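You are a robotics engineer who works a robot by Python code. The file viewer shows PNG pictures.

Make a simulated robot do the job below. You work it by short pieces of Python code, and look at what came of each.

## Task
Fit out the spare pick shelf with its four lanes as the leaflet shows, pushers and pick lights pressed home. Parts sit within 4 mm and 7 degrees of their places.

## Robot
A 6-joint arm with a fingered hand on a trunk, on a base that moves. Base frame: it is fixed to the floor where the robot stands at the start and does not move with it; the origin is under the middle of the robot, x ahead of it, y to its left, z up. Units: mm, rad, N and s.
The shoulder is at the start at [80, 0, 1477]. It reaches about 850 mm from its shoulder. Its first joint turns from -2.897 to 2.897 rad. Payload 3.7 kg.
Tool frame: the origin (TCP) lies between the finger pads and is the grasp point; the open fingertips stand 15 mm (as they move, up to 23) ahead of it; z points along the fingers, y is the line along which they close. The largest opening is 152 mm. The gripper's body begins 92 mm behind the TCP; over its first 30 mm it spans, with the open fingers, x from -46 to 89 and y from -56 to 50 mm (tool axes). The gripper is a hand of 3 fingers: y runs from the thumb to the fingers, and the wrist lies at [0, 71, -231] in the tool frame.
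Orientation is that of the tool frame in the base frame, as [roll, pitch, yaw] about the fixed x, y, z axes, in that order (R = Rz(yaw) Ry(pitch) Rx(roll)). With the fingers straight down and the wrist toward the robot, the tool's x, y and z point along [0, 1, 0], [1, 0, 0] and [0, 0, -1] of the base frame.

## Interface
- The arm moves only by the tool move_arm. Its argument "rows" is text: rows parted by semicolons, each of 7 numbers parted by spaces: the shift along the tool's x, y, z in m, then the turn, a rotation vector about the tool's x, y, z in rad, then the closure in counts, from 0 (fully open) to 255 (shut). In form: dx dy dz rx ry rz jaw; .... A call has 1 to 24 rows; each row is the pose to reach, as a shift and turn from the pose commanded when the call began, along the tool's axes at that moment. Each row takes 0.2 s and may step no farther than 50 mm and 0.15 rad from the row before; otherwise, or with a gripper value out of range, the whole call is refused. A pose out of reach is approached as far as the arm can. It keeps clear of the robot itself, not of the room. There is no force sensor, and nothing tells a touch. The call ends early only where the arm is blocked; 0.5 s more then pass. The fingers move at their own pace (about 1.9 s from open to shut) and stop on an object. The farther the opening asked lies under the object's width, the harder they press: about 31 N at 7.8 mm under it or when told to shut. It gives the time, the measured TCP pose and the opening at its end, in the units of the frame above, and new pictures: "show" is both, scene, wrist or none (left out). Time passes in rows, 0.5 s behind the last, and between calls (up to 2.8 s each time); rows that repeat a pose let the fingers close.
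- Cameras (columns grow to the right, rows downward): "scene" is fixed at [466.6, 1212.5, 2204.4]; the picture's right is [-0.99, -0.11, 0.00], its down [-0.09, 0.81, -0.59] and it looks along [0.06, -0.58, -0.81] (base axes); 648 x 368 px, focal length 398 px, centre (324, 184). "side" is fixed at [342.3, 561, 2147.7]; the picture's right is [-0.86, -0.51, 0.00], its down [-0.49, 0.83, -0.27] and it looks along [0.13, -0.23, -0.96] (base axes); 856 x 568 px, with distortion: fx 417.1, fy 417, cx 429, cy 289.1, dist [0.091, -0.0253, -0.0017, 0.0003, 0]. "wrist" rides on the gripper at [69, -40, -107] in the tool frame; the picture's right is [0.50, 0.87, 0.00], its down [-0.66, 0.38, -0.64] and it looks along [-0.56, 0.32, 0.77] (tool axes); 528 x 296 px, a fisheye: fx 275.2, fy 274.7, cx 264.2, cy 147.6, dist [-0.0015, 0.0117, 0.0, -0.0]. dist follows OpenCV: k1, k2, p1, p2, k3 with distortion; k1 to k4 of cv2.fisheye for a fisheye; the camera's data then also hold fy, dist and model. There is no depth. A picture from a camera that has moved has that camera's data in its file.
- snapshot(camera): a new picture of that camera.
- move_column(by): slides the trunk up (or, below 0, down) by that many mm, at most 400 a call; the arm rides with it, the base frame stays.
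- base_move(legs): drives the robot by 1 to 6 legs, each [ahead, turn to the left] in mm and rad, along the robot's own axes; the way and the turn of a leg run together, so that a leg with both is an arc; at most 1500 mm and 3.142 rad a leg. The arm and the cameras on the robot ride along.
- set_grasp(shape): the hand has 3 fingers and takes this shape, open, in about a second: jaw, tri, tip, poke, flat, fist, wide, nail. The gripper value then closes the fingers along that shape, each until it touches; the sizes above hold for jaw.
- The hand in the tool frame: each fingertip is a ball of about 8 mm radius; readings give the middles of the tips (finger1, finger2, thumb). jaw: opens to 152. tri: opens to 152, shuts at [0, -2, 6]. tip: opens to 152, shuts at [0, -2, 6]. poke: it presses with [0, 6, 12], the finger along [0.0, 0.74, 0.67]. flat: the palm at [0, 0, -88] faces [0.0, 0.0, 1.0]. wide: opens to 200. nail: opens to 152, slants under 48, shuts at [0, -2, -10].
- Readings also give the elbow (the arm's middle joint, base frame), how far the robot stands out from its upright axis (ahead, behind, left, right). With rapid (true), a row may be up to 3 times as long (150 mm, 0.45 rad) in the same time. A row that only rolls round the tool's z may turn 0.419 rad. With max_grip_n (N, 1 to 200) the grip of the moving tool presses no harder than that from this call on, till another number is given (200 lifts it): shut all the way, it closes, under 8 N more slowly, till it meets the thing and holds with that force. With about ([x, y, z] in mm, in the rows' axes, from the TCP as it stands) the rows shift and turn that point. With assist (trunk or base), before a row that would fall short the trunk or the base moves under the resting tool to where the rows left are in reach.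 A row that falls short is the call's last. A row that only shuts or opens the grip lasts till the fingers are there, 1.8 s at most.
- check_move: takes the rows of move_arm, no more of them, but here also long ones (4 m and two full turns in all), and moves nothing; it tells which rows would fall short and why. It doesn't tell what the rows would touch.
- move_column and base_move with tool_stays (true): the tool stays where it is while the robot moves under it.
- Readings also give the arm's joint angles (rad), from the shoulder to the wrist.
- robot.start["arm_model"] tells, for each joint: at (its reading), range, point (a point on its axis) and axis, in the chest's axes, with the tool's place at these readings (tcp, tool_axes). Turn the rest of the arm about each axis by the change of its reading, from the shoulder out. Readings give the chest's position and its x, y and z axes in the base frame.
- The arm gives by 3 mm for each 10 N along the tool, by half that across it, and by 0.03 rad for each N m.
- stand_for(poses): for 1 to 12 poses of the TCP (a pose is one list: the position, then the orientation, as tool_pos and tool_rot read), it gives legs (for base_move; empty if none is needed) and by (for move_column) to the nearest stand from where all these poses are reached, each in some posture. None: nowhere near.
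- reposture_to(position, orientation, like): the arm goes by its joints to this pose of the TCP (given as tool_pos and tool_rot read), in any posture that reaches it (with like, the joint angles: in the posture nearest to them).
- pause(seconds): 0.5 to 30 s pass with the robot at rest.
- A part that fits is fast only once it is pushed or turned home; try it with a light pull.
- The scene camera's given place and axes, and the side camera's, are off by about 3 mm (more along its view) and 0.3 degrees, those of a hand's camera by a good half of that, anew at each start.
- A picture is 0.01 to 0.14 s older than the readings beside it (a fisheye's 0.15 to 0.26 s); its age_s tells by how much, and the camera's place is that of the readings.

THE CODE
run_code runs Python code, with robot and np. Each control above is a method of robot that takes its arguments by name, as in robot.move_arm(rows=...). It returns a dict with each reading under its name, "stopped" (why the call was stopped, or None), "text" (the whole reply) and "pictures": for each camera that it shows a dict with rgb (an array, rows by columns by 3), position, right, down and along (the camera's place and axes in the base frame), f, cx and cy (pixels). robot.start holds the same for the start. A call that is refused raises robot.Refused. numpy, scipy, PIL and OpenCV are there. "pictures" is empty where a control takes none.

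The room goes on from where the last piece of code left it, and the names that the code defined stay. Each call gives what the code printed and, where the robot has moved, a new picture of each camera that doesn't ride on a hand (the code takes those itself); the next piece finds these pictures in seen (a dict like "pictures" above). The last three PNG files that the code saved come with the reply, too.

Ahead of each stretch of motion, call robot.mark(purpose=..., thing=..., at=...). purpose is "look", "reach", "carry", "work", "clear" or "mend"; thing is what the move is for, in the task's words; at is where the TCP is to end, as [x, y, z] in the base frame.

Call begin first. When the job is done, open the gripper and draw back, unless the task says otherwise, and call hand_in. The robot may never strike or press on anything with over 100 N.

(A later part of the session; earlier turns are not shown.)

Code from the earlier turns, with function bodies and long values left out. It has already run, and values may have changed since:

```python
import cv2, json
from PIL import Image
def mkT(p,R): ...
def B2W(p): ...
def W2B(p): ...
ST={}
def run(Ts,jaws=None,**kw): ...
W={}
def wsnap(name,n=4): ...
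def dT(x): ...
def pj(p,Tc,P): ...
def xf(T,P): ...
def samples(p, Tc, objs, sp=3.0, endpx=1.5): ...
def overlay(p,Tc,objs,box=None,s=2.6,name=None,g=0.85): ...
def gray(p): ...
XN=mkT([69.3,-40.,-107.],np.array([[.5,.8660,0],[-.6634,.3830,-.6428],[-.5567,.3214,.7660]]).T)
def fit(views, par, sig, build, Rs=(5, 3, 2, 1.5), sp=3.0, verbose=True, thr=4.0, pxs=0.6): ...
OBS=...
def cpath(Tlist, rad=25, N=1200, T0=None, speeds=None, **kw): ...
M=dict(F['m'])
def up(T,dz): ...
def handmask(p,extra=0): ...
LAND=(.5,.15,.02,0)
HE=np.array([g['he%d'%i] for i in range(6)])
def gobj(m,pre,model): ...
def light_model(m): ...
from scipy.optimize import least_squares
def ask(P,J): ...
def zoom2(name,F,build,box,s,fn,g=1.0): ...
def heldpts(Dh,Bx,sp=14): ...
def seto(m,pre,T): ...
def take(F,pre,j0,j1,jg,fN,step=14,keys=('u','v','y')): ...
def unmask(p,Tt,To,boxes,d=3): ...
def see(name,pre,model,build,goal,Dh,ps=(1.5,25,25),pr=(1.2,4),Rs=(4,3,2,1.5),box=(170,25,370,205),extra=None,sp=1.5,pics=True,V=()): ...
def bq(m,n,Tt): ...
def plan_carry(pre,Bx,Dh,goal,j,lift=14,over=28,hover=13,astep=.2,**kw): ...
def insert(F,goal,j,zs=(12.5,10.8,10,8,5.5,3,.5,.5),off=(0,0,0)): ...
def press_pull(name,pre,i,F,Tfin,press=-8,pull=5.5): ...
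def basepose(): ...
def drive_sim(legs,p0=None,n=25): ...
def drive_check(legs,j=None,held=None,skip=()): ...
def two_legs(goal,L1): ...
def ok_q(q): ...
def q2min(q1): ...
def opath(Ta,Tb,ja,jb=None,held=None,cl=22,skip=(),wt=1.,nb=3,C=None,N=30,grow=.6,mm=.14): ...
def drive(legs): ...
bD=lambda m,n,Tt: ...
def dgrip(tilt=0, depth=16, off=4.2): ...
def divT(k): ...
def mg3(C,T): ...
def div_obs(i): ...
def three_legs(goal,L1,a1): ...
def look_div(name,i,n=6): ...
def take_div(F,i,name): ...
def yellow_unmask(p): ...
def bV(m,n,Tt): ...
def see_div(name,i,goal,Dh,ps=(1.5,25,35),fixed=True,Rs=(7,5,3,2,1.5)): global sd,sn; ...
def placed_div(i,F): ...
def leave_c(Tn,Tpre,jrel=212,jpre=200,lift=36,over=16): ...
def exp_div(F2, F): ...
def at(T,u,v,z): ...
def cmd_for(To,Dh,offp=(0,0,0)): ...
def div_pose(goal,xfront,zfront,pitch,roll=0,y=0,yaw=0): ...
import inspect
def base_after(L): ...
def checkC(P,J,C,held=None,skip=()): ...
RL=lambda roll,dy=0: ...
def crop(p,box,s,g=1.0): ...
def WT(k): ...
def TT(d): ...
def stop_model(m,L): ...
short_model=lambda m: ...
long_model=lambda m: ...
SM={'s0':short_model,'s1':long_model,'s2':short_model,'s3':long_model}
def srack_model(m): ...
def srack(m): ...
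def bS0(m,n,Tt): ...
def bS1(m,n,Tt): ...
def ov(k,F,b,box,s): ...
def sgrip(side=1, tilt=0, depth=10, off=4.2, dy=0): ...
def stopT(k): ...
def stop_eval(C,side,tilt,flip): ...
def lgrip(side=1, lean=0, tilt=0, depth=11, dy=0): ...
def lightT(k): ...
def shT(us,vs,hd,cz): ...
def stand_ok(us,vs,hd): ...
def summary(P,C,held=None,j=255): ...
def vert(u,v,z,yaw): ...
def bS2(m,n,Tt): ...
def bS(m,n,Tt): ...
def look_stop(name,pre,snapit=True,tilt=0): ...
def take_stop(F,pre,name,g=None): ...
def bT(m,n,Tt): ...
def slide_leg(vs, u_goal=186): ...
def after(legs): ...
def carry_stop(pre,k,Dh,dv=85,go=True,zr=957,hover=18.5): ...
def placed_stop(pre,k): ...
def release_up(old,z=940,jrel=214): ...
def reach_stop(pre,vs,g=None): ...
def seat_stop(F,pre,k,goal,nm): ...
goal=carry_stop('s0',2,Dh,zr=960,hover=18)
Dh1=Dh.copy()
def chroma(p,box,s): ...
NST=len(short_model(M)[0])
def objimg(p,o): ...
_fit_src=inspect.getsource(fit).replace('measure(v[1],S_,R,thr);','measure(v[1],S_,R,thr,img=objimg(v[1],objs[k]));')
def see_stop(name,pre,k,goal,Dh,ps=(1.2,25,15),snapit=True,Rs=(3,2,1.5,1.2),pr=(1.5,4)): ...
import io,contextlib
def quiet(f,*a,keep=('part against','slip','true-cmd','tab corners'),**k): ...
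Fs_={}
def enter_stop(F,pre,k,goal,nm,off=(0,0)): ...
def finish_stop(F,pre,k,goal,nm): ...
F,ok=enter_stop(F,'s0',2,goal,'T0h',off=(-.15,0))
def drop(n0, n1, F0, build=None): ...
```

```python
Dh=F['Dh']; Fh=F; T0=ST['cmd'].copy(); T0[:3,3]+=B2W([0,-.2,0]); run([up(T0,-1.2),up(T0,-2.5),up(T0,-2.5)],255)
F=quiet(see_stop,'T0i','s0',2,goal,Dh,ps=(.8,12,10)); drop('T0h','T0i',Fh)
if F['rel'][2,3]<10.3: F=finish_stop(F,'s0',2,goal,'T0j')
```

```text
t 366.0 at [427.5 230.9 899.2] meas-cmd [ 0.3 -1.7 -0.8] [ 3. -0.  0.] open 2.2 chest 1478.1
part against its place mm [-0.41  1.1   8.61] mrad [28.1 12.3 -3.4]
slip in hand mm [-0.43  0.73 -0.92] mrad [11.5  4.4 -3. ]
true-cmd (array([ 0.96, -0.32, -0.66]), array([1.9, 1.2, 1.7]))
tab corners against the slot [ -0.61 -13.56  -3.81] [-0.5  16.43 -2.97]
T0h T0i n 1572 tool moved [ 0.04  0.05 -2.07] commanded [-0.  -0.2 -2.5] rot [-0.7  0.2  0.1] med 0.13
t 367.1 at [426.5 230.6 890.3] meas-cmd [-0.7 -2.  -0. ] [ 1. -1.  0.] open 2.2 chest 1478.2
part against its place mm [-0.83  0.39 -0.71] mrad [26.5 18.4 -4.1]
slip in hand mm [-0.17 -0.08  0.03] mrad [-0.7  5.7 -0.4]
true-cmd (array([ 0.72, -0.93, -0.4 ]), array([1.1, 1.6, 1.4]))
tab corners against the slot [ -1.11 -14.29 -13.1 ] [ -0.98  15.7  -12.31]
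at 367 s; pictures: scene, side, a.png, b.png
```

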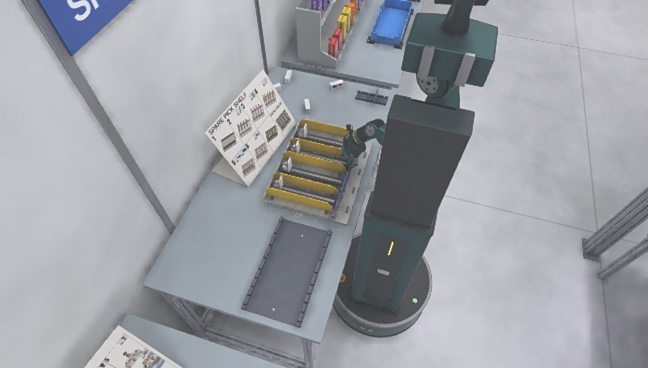

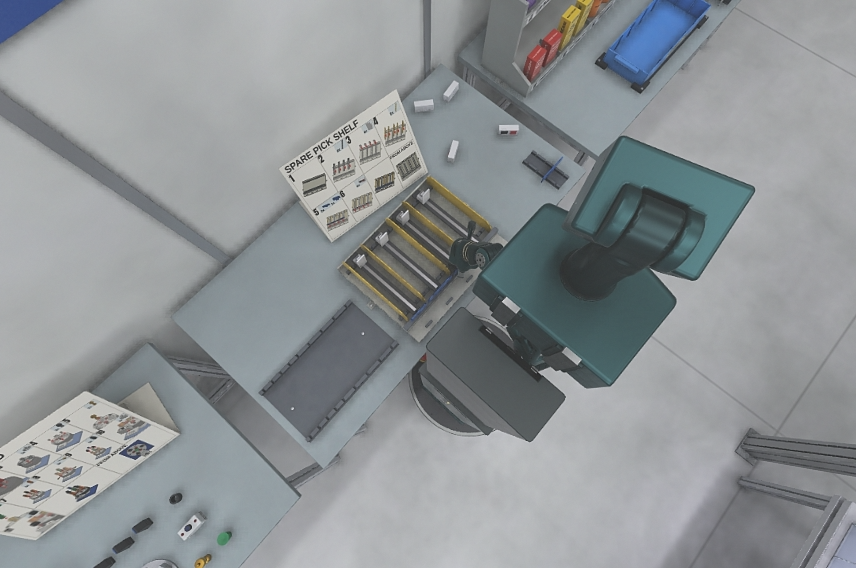

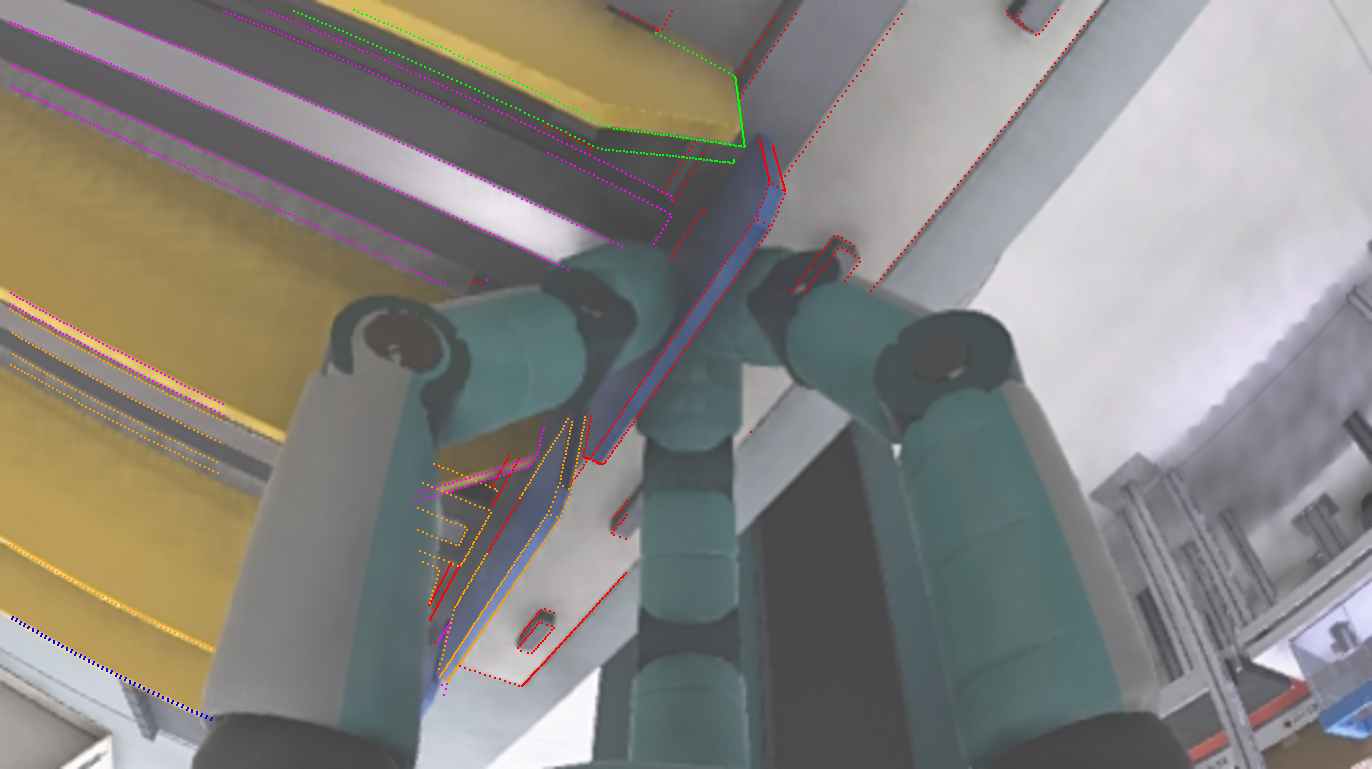

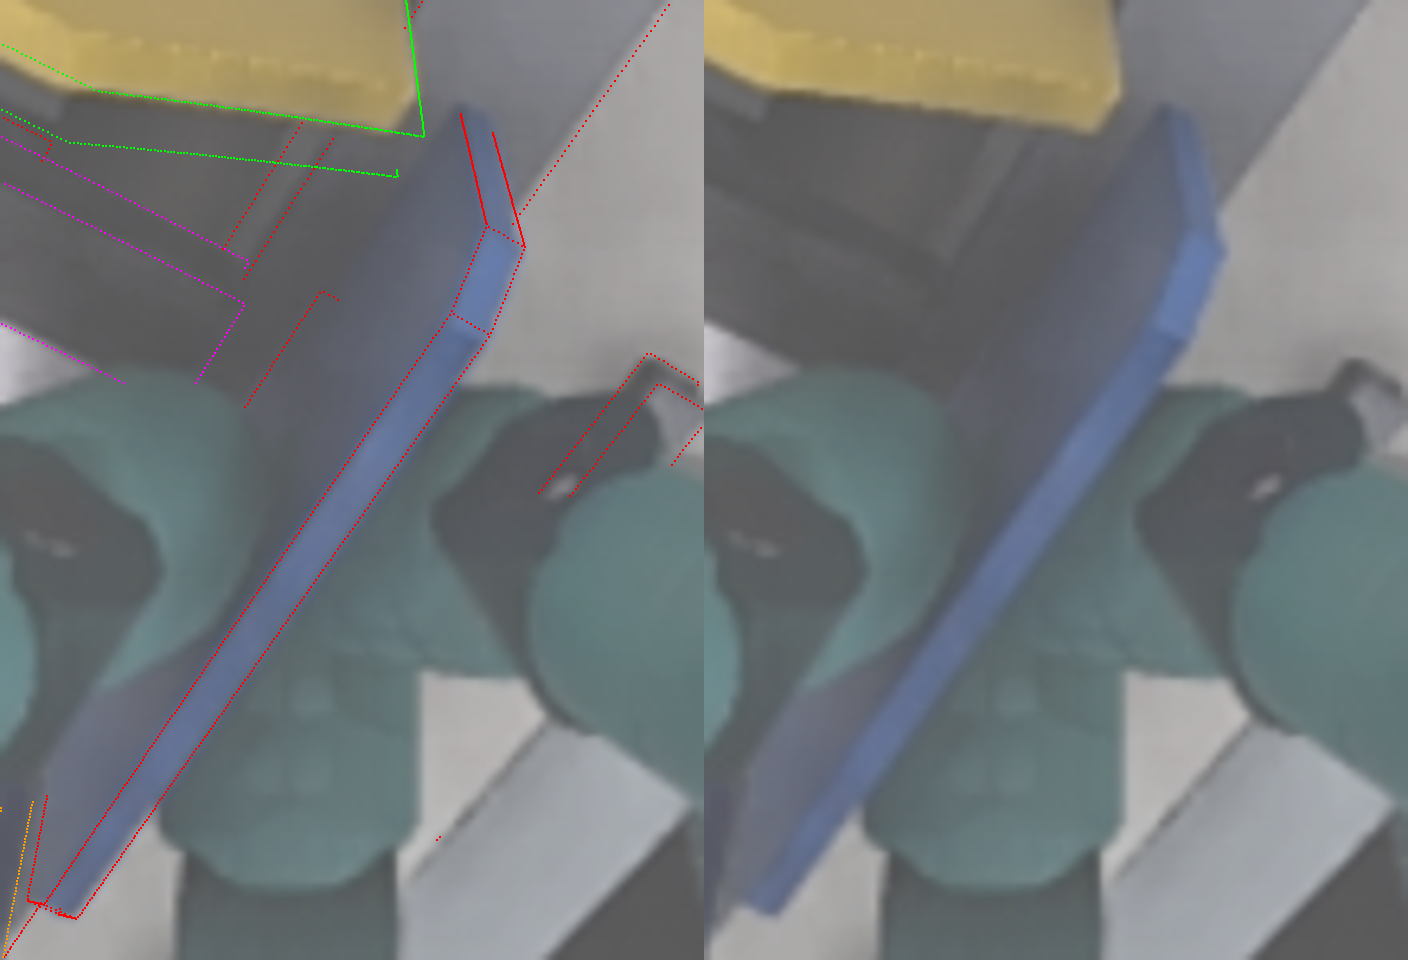

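```python
for k in('d1u','d1v','d1rx','d1y','d2u','d2v','d2rx','d2y'): M[k]=Fh['m'][k]
bp=basepose()
for tl in(-6,-10,-14):
    g=sgrip(-1,tl,depth=11)
    print(tl,[(vs,round(float(mg3(after(slide_leg(vs))[0],gobj(M,'s1',SM['s1'])[0]@g)),2),round(float(min(mg3(after(slide_leg(vs))[0],up(stopT(3)@g,z)) for z in(0,30,60))),2)) for vs in(195,205,215,225,235)])
print(slide_leg(212))
```

```text
-6 [(195, 0.31, 0.13), (205, 0.14, 0.18), (215, -1.0, 0.23), (225, -1.0, 0.24), (235, -1.0, 0.24)]
-10 [(195, 0.46, 0.03), (205, 0.36, 0.1), (215, 0.23, 0.17), (225, -1.0, 0.22), (235, -1.0, 0.23)]
-14 [(195, 0.56, -0.07), (205, 0.48, -0.02), (215, 0.39, 0.06), (225, 0.27, 0.13), (235, 0.07, 0.21)]
[[107.22250175786864, 0]]
at 367 s; pictures: none, as the robot has not moved
```

```python
placed_stop('s0',2); release_up('front stop'); wsnap('T0k',6); SG1=sgrip(-1,-11,depth=11)
if reach_stop('s1',216,g=SG1): F=look_stop('T1a','s1',tilt=-11)
Image.fromarray(crop(W['T0k'],(0,0,528,296),2.6)).save('b.png')
```

```text
t 369.5 at [427.  229.7 938. ] meas-cmd [-0.2 -3.  -2. ] [ 1. -1.  0.] open 25.1 chest 1478.1
[[103.22185634782741, 0]] margin at the grip 0.26
ends [189. 296.] -91.0 column to bench edge 31 base centre to leg 539 hand 11 d1
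t 371.1 stopped None tcpB [425.  124.3 936.9] rot [-3.118, -0.001, -1.769] open 25.1 q [-1.098, -0.321, 0.0, 2.114, 0.34, -1.152, 2.623]
  tips [[18.0, 9.8, 6.1], [-18.6, 9.7, 6.0], [-0.1, -20.8, 6.1]] base [182.2 293.6] -91.2 chest z 1478.1
rows 14 margin 0.47 dq 0.20 clear 11 d0@1
every row is in reach
fingertips at the last pose, as now bent (base frame): [[356.0, -344.0, 891.0], [362.0, -309.0, 884.0], [389.0, -332.0, 888.0]]
t 374.0 at [ 424.  -251.   892.7] meas-cmd [-0.3  2.5  0.4] [-4.  4. -2.] open 29.3 chest 1479.2
s1u=427.84(0.16) s1v=-252.01(0.14) s1y=-3.66(1.89) s1ry=-0.15(4.72)
   T1a n 827 med 0.19 corr [-1.  -0.1 -1.7  2.7 -0.2  0.1]
true-cmd (array([0.01, 5.11, 2.42]), array([-2.5,  0.8, -1.3]))
hand against the grip mm [  3.77  -0.63 -32.29] mrad [-1.   2.5 -0.1]
at 374 s; pictures: scene, side, a.png, b.png
```

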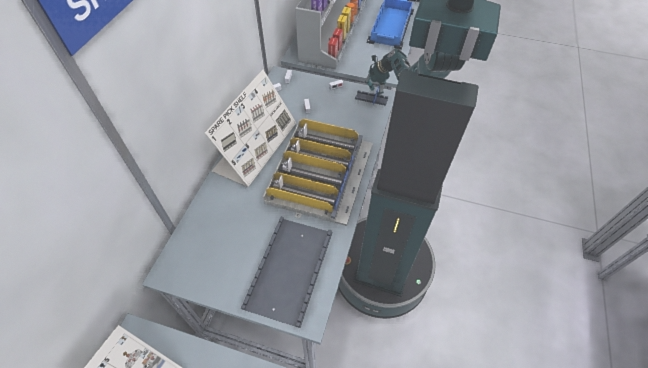

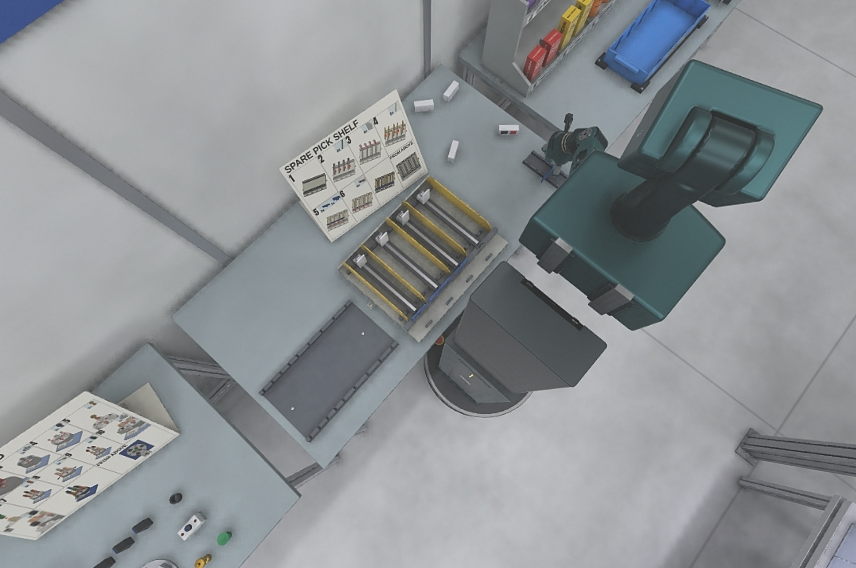

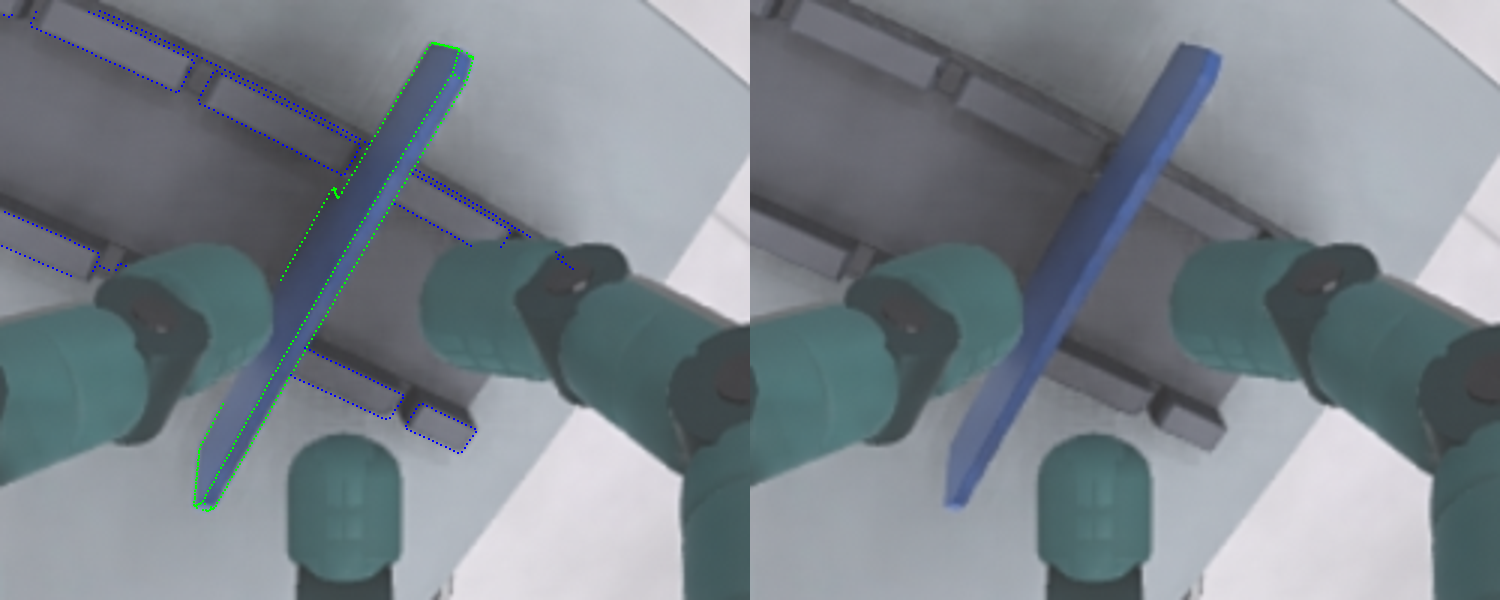

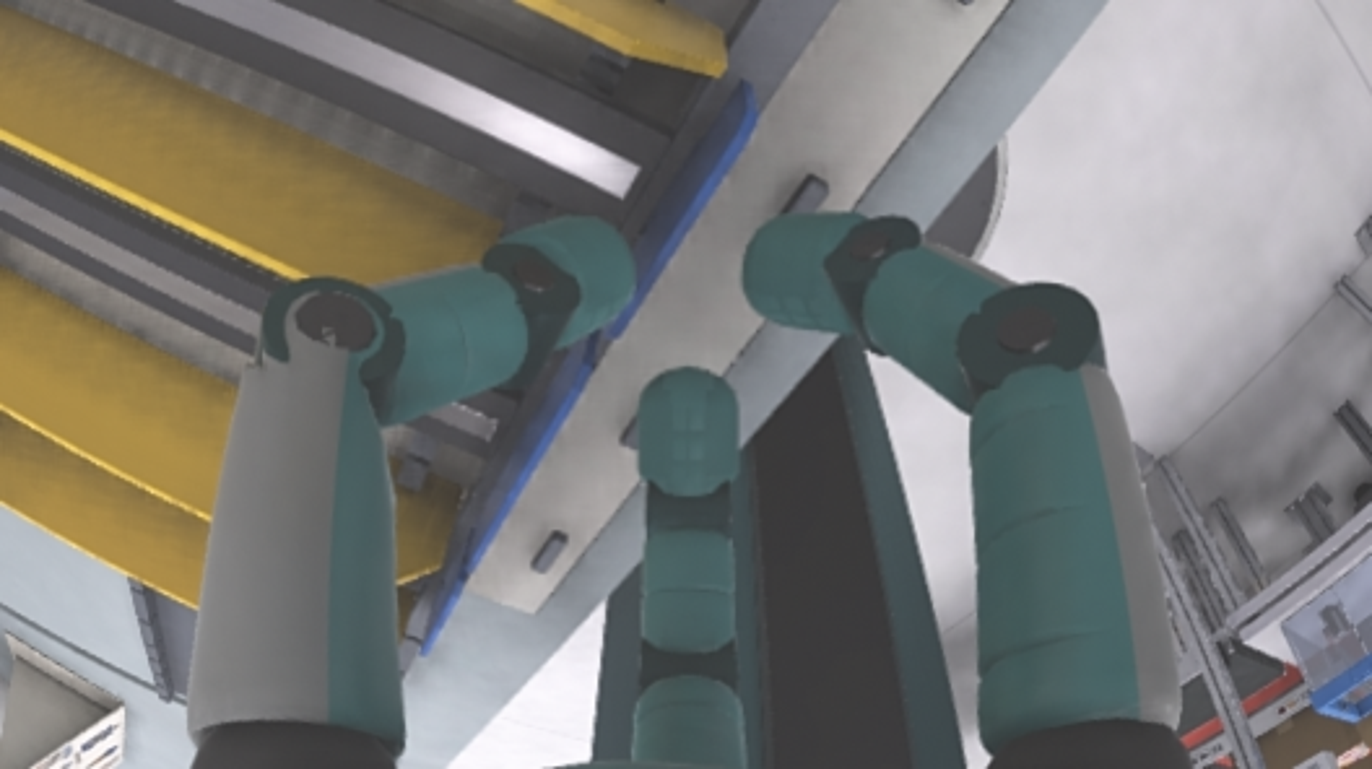

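```python
F2=take_stop(F,'s1','T1b',g=SG1)
goal=stopT(3); OBS.pop('s1',None); Dh=F2['Dh']@dT([-.5,0,0,0,12,0]); HP=heldpts(Dh,long_model(M)[1],sp=10); Th=goal@np.linalg.inv(Dh); Th[:3,3]-=B2W([0,3.5,.5])
T0=ST['cmd'].copy(); Tc_=up(Th,18)
P=cpath([up(T0,18),at(T0,424,-235,912),mkT(B2W([424,30,950]),Th[:3,:3]),up(Th,56),Tc_],rad=[0,16,40,20],speeds=[12,30,46,40,20],land=LAND,start=(.5,)); checkC(P,255,ST['C'],HP); t=ask(P,255)
```

```text
m0.32 q4 0.36 q6 -0.81 q7 1.35
t 376.5 at [ 422.2 -254.4  860.2] meas-cmd [-1.4  1.5  1.3] [-3. -3.  1.] open 2.7 chest 1479.2
t 376.5 stopped None tcpB [ 422.2 -254.4  860.2] rot [-3.138, -0.192, -1.763] open 2.7 q [-0.394, 0.663, 0.0, 0.463, 0.815, -0.848, 1.41]
  tips [[7.1, 4.0, 6.1], [-7.3, 4.3, 6.4], [-0.2, -11.9, 6.6]] base [182.1 293.7] -91.2 chest z 1479.2
s1u=427.04(0.18) s1v=-252.19(0.18) s1z=836.18(0.47) s1y=-18.04(2.85) s1ry=0.80(5.18) s1rx=0.12(9.28)
   T1b n 988 med 0.19 corr [-1.2  0.  -2.1  2.3 -1.8  0.4]
part against its place mm [-0.8  -0.19  0.53] mrad [  0.1   0.8 -14.4]
slip in hand mm [-0.07  0.49 -0.44] mrad [ -2.2   6.  -15.5]
true-cmd (array([-0.85,  4.37,  3.37]), array([-0.2, -4.2, -0.1]))
0 [ 424. -256.  865.] tilt 11 m 0.19 [-0.39  0.66  0.49  0.8  -0.87  1.44] -1 srack
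1 [ 424. -256.  877.] tilt 11 m 0.34 [-0.39  0.61  0.64  0.74 -0.94  1.52] -1 srack
2 [ 424. -242.  901.] tilt 11 m 0.65 [-0.4   0.49  0.95  0.66 -1.08  1.68] 22 srack
3 [ 424. -209.  916.] tilt 11 m 0.74 [-0.43  0.37  1.22  0.61 -1.18  1.8 ] 38 srack
4 [ 424. -165.  922.] tilt 11 m 0.60 [-0.48  0.23  1.44  0.58 -1.23  1.89] 56 srack
5 [ 424. -121.  928.] tilt 11 m 0.50 [-0.53  0.12  1.63  0.55 -1.26  1.97] 68 bench
6 [424. -77. 935.] tilt 11 m 0.41 [-0.6   0.01  1.78  0.51 -1.26  2.06] 75 bench
7 [424. -33. 941.] tilt 11 m 0.34 [-0.69 -0.1   1.92  0.46 -1.25  2.15] 48 d0
8 [424.  11. 947.] tilt 11 m 0.28 [-0.81 -0.19  2.03  0.4  -1.21  2.26] 15 d0
9 [425.  52. 949.] tilt 11 m 0.24 [-0.95 -0.27  2.1   0.31 -1.16  2.4 ] 12 d0
10 [426.  91. 949.] tilt 11 m 0.23 [-1.13 -0.33  2.14  0.19 -1.1   2.58] 10 d0
11 [427. 125. 941.] tilt 11 m 0.22 [-1.31 -0.36  2.14  0.06 -1.04  2.77] 9 d0
12 [427. 129. 922.] tilt 11 m 0.21 [-1.33 -0.37  2.07  0.05 -0.97  2.79] 9 d0
13 [427. 129. 913.] tilt 11 m 0.21 [-1.33 -0.37  2.03  0.05 -0.93  2.78] 6 front
14 [427. 129. 910.] tilt 11 m 0.21 [-1.33 -0.37  2.02  0.05 -0.92  2.78] 4 front
15 [427. 129. 910.] tilt 11 m 0.21 [-1.33 -0.37  2.02  0.05 -0.92  2.78] 3 front
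16 [427. 129. 910.] tilt 11 m 0.21 [-1.33 -0.37  2.02  0.05 -0.92  2.78] 3 front
every row is in reach
fingertips at the last pose, as now bent (base frame): [[439.0, 40.0, 906.0], [442.0, 54.0, 903.0], [456.0, 44.0, 905.0]]
at 377 s; pictures: scene, side, a.png, b.png
```

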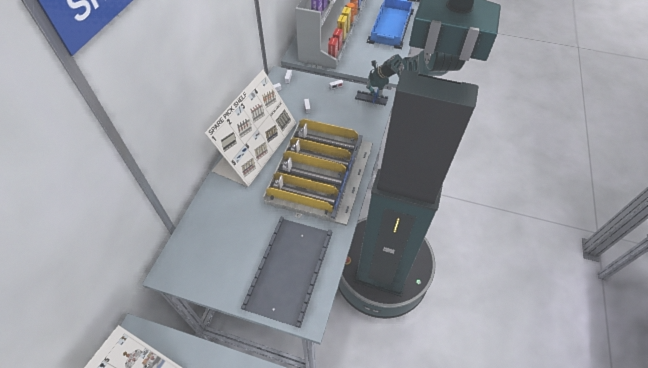

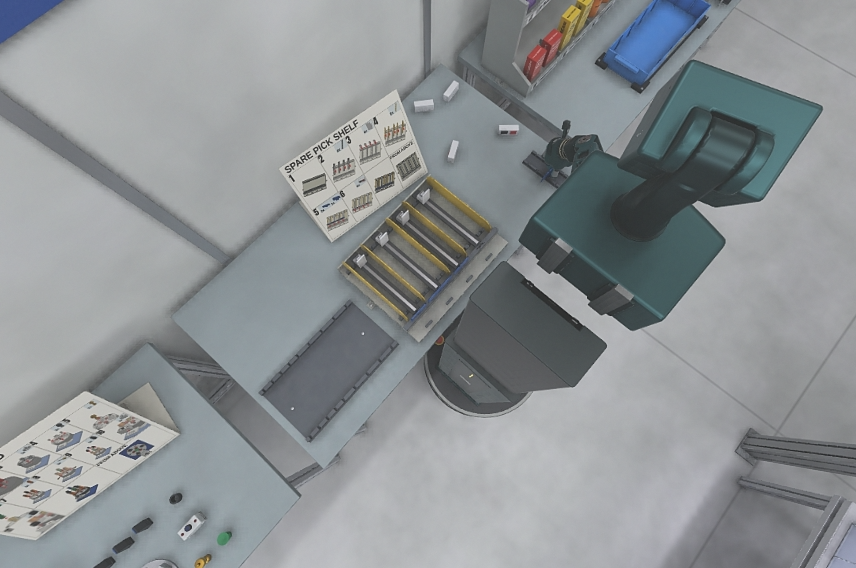

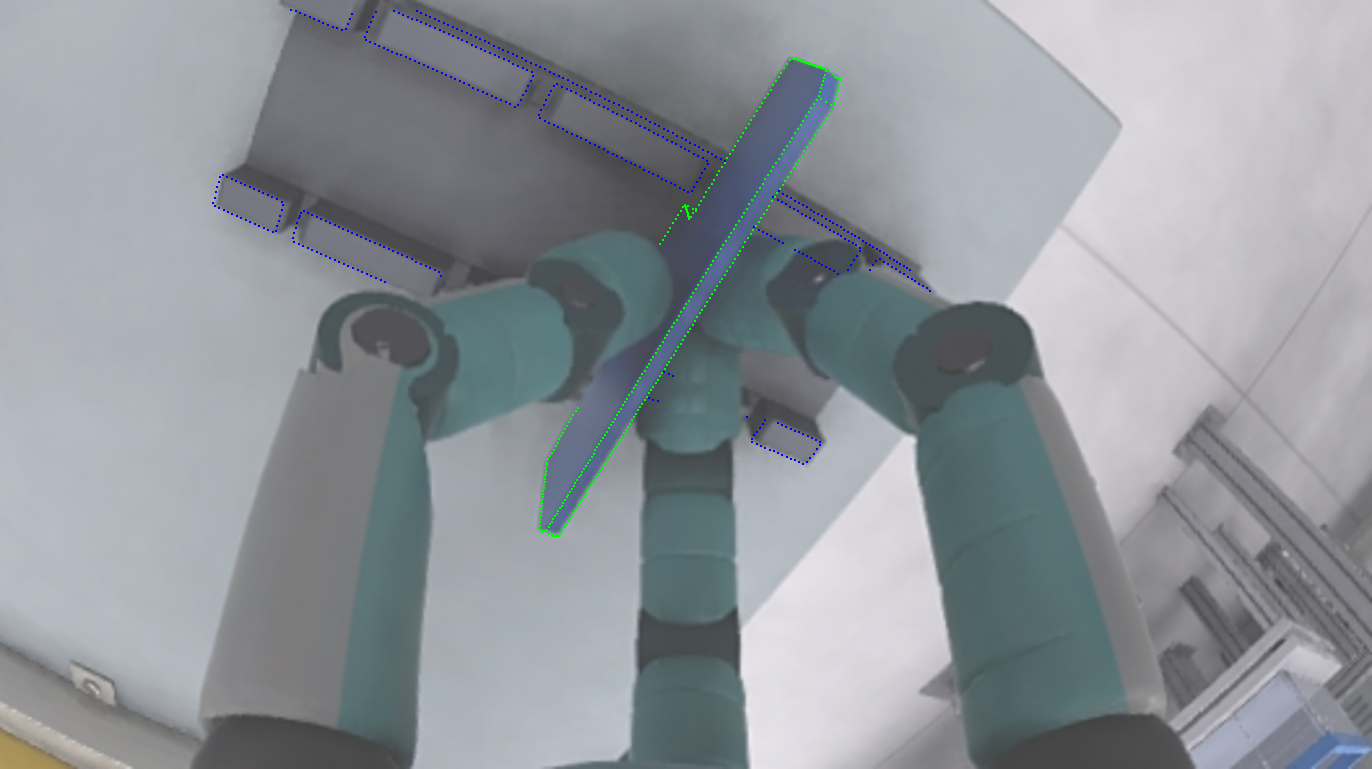

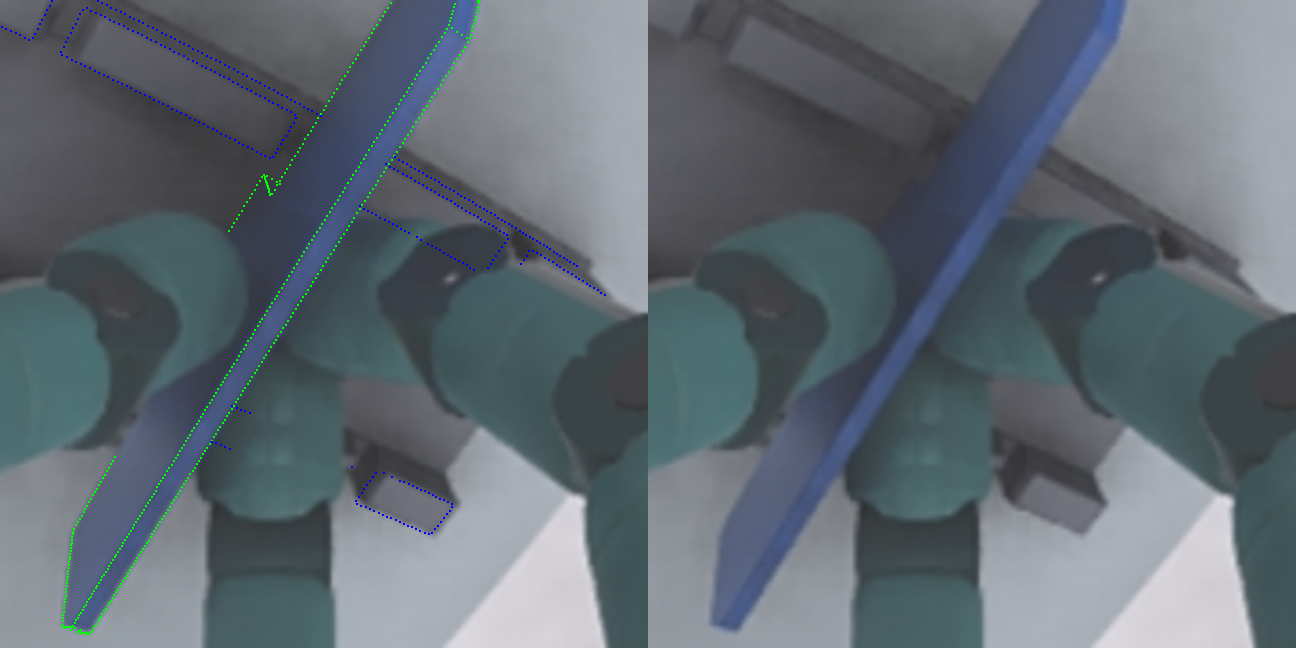

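```python
robot.mark(purpose='carry',thing='front stop',at=Th[:3,3].round().tolist()); run(P,255)
wsnap('T1c',10); res=[]
for yw in(-20,0,20):
    Fx=quiet(see_stop,'T1c','s1',3,goal,Dh@dT([0,0,0,0,0,yw]),ps=(1.2,30,15),Rs=(4,3,2,1.5,1.2),snapit=False); res.append(Fx)
F=quiet(see_stop,'T1c','s1',3,goal,res[1]['Dh'],ps=(1.2,30,15),snapit=False)
```

```text
t 380.1 at [426.4 131.6 910.5] meas-cmd [-1.   2.9  0.9] [-0. -0. -3.] open 2.5 chest 1479.2
part against its place mm [ 0.14  0.72 19.4 ] mrad [14.6 10.3  5.6]
slip in hand mm [-0.43  0.64  0.92] mrad [17.  11.3 28.5]
true-cmd (array([0.54, 3.64, 0.97]), array([-2.5, -0.8, -2.8]))
tab corners against the slot [  0.1  -14.11   7.18] [-0.07 15.89  7.62]
part against its place mm [ 0.15  0.7  19.43] mrad [13.9 10.3  5.9]
slip in hand mm [-0.41  0.63  0.96] mrad [16.3 11.1  8.7]
true-cmd (array([0.54, 3.64, 0.97]), array([-2.5, -0.8, -2.8]))
tab corners against the slot [  0.11 -14.13   7.22] [-0.07 15.87  7.64]
part against its place mm [ 0.16  0.7  19.49] mrad [13.3 10.3  6.2]
slip in hand mm [-0.39  0.63  1.03] mrad [ 15.8  11.  -11. ]
true-cmd (array([0.54, 3.64, 0.96]), array([-2.5, -0.8, -2.8]))
tab corners against the slot [  0.13 -14.14   7.3 ] [-0.05 15.85  7.69]
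part against its place mm [ 0.12  0.87 19.56] mrad [22.  10.6  3.7]
slip in hand mm [0.01 0.16 0.12] mrad [ 8.3  0.5 -2. ]
true-cmd (array([0.49, 3.65, 0.98]), array([-2.6, -1.1, -3. ]))
tab corners against the slot [  0.04 -13.87   7.24] [-0.06 16.12  7.9 ]
at 380 s; pictures: scene, side, a.png, b.png
```

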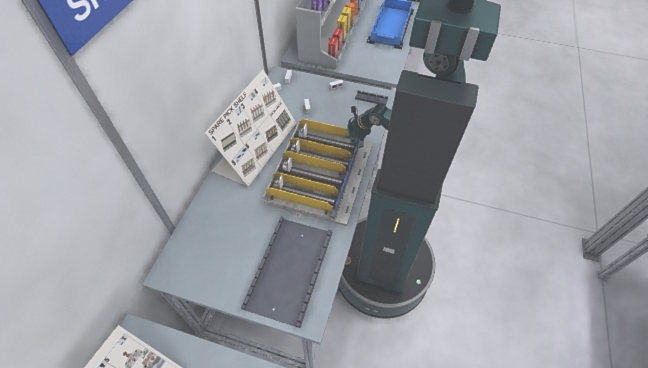

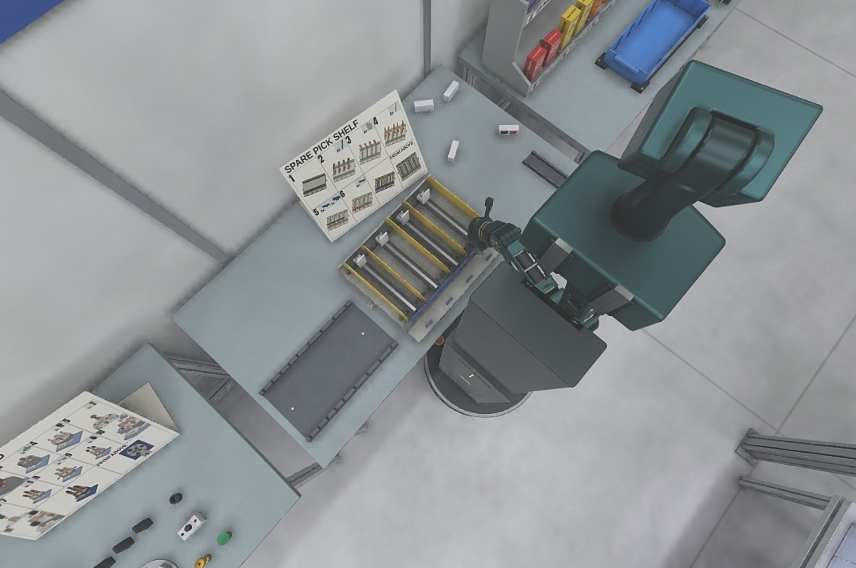

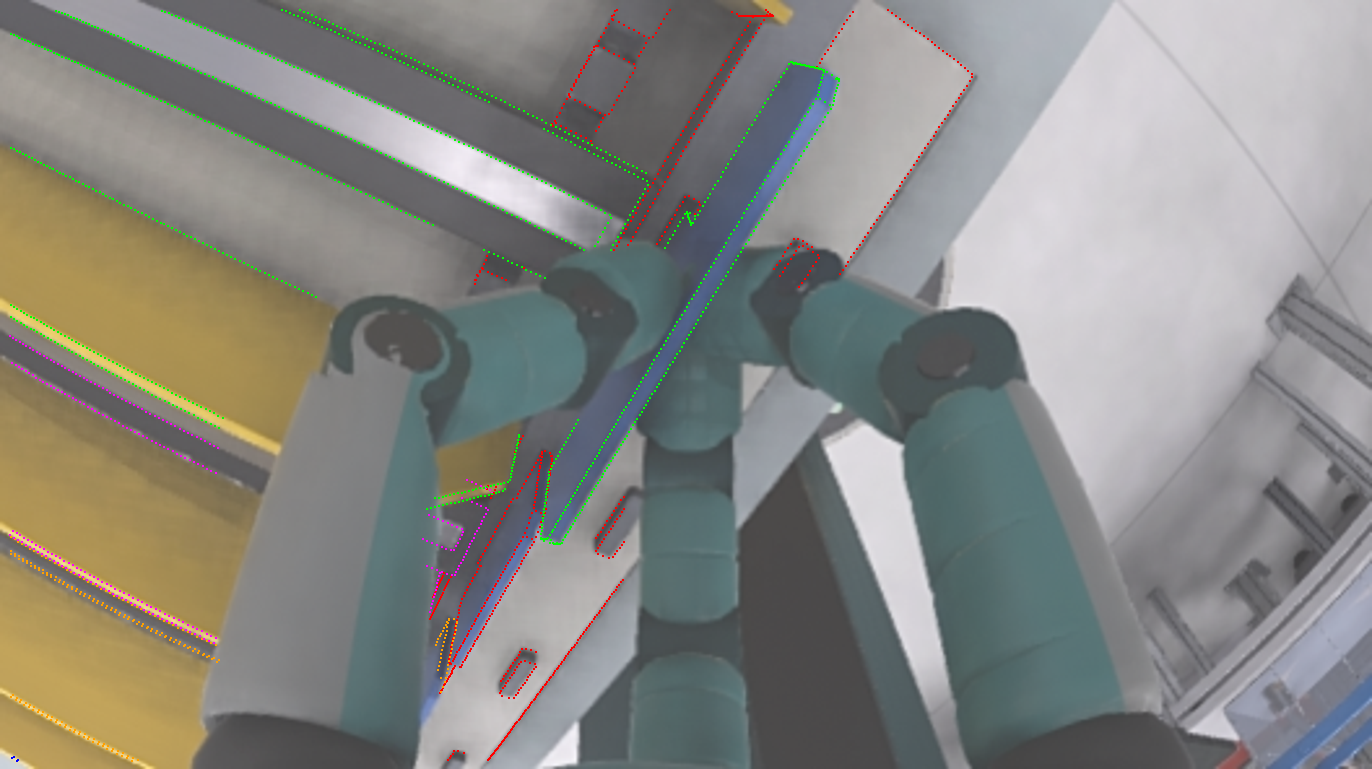

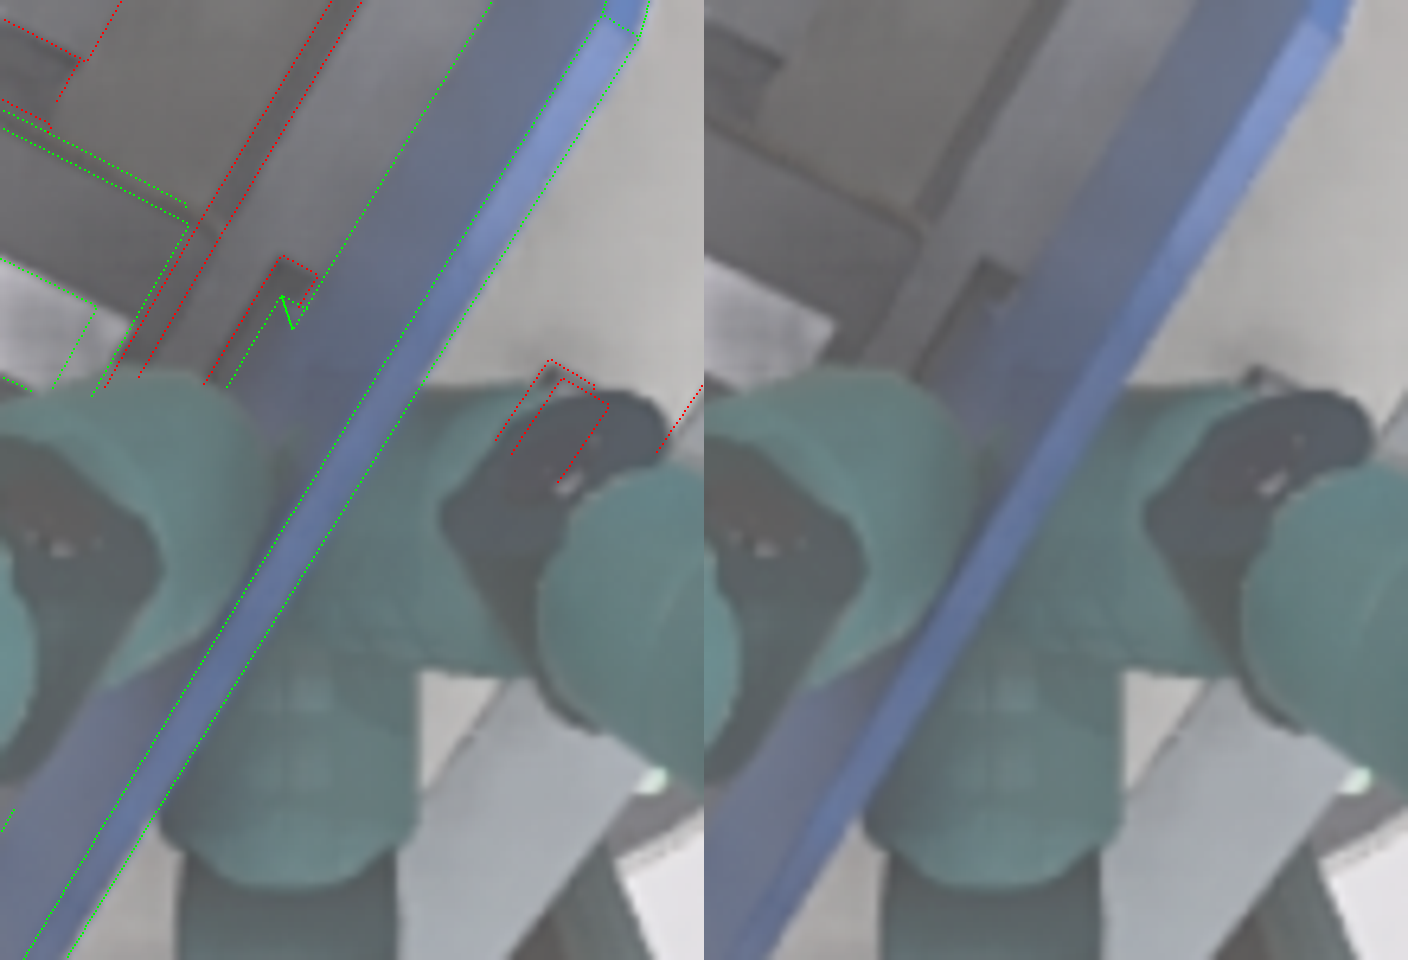

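```python
M['k0u']=578.7; M['d0u']=578.3
Dh=F['Dh']; T=ST['cmd'].copy(); T[:3,3]+=B2W([0,-.9,-5.7]); run([up(T,3),up(T,.8),T,T],255)
F=quiet(see_stop,'T1d','s1',3,goal,Dh,ps=(.8,10,8))
```

```text
t 381.0 at [427.2 130.3 905.6] meas-cmd [-0.3  2.5  1.7] [-0. -2. -2.] open 2.5 chest 1479.2
part against its place mm [ 0.42  0.11 14.64] mrad [25.9 11.   3.6]
slip in hand mm [0.02 0.09 0.12] mrad [ 3.8  0.5 -0.7]
true-cmd (array([0.76, 3.7 , 1.64]), array([-2.5, -1.2, -2.3]))
tab corners against the slot [  0.33 -14.57   2.25] [ 0.23 15.42  3.03]
at 381 s; pictures: scene, side, a.png, b.png
```

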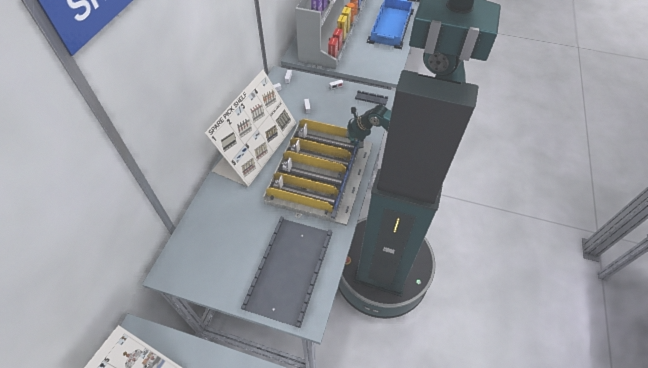

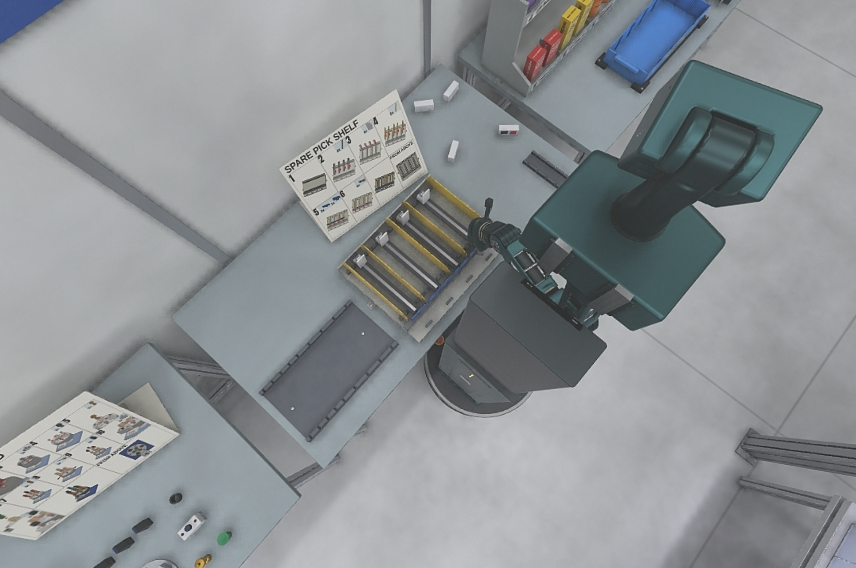

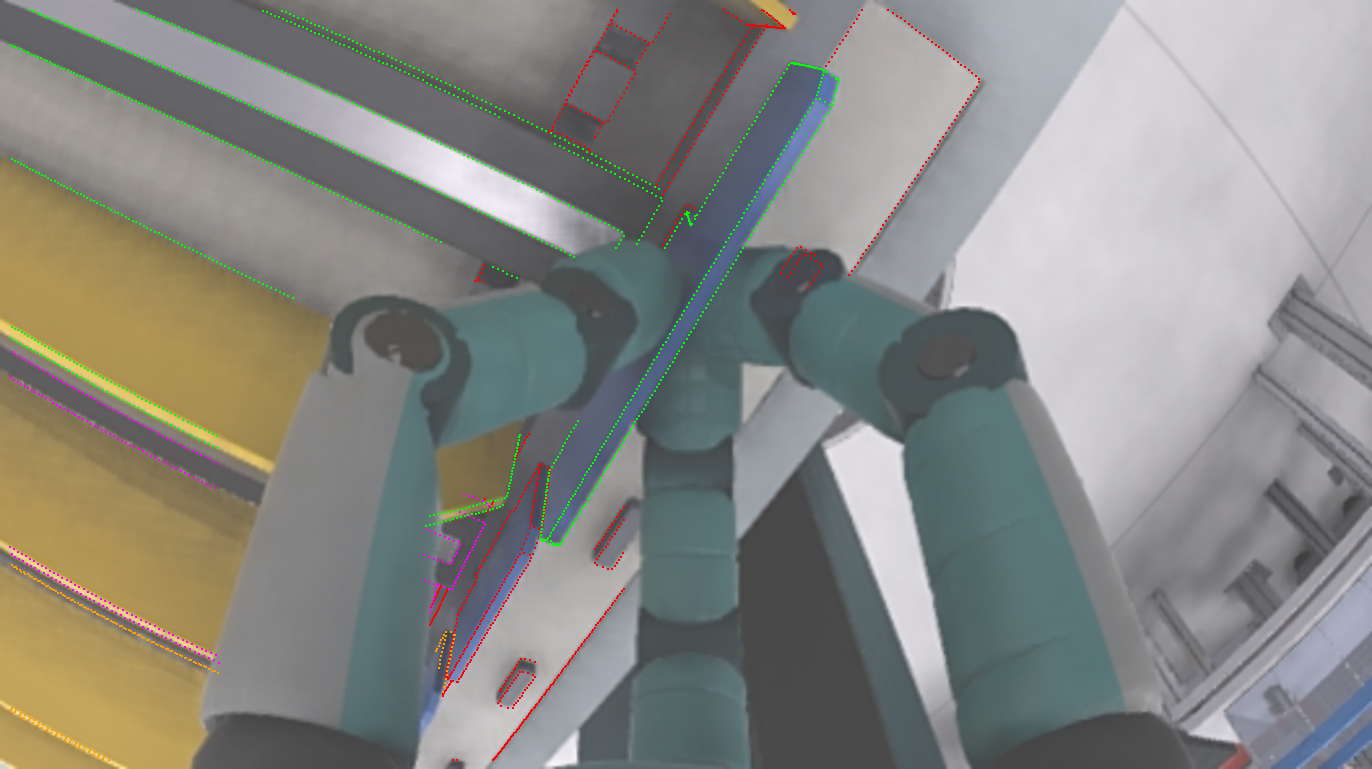

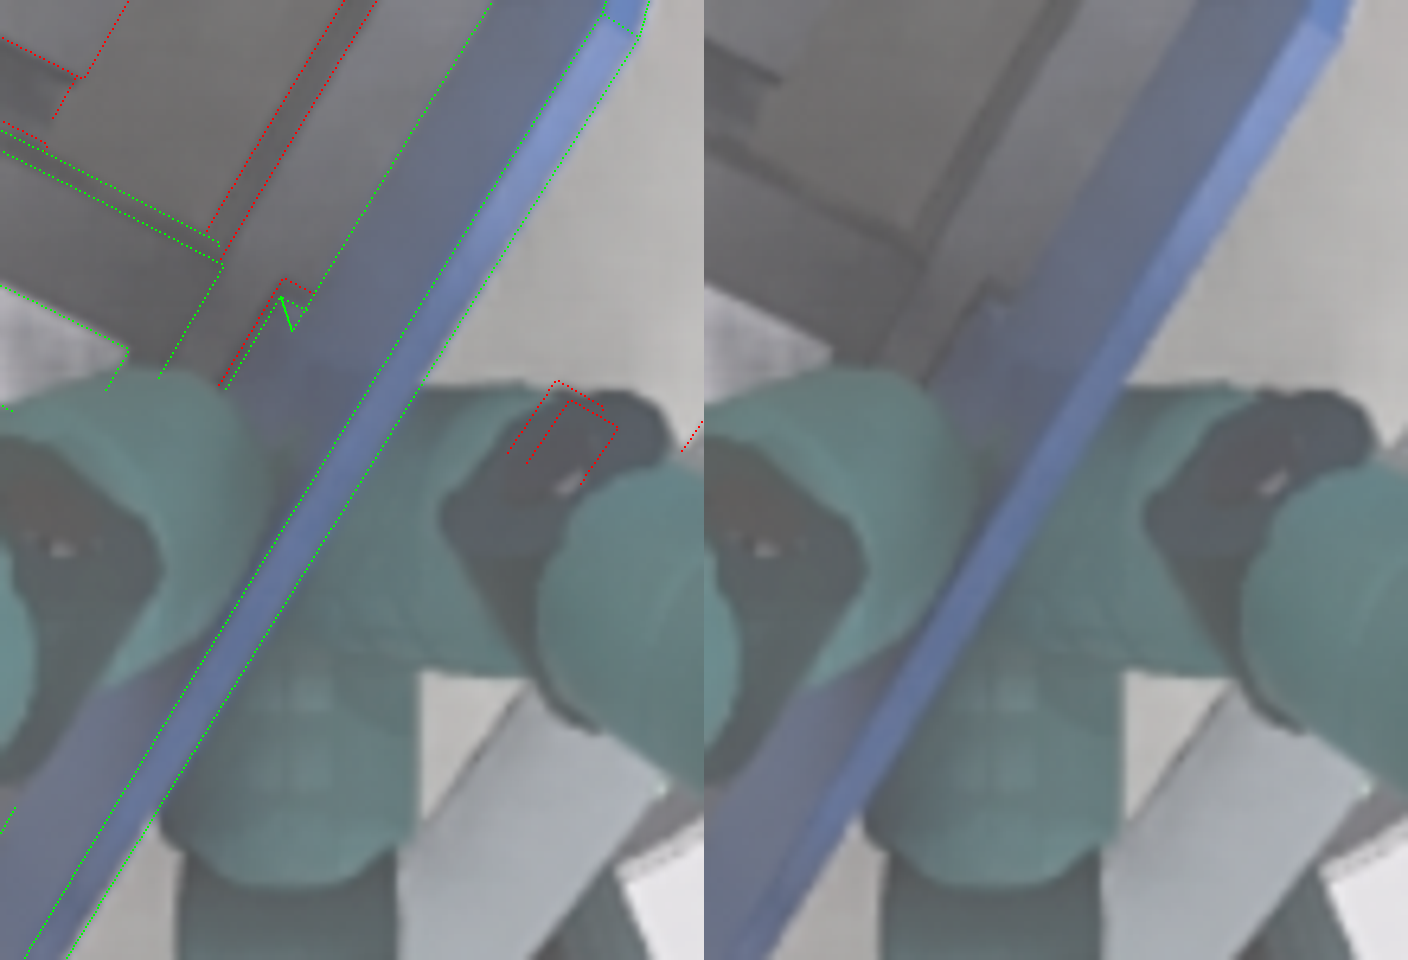

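```python
Fd=F; F,ok=enter_stop(F,'s1',3,goal,'T1e',off=(0,.1)); D=drop('T1d','T1e',Fd)
if ok and (D[2,3]-Fd['Tn'][2,3])<-4.2: F=finish_stop(F,'s1',3,goal,'T1f')
```

```text
t 382.2 at [427.4 129.3 898.5] meas-cmd [ 0.2  1.9 -0.2] [-0. -0. -3.] open 2.5 chest 1479.2
part against its place mm [ 0.28 -0.63  8.44] mrad [26.2 12.3  3.2]
slip in hand mm [-0.1  -0.04 -0.43] mrad [ 0.3 -0.5 -0.1]
true-cmd (array([1.05, 3.31, 1.12]), array([-2.6,  0.6, -2.6]))
tab corners against the slot [  0.17 -15.31  -3.95] [ 0.08 14.68 -3.16]
T1d T1e n 1231 tool moved [ 0.07 -0.72 -5.74] commanded [-0.28 -0.32 -5.24] rot [-1.7  0.2 -0.8] med 0.13
t 383.3 at [427.9 129.5 891.8] meas-cmd [0.8 2.  2.5] [-1. -4. -1.] open 2.5 chest 1477.8
part against its place mm [ 0.   -0.32 -0.26] mrad [22.5 12.7 -1.9]
slip in hand mm [-0.28 -0.12 -0.73] mrad [-2.2  1.9 -5.1]
true-cmd (array([1.02, 3.76, 2.59]), array([-4.1, -0.9, -2.7]))
tab corners against the slot [ -0.18 -15.05 -12.59] [ -0.12  14.95 -11.92]
at 383 s; pictures: scene, side, a.png, b.png
```

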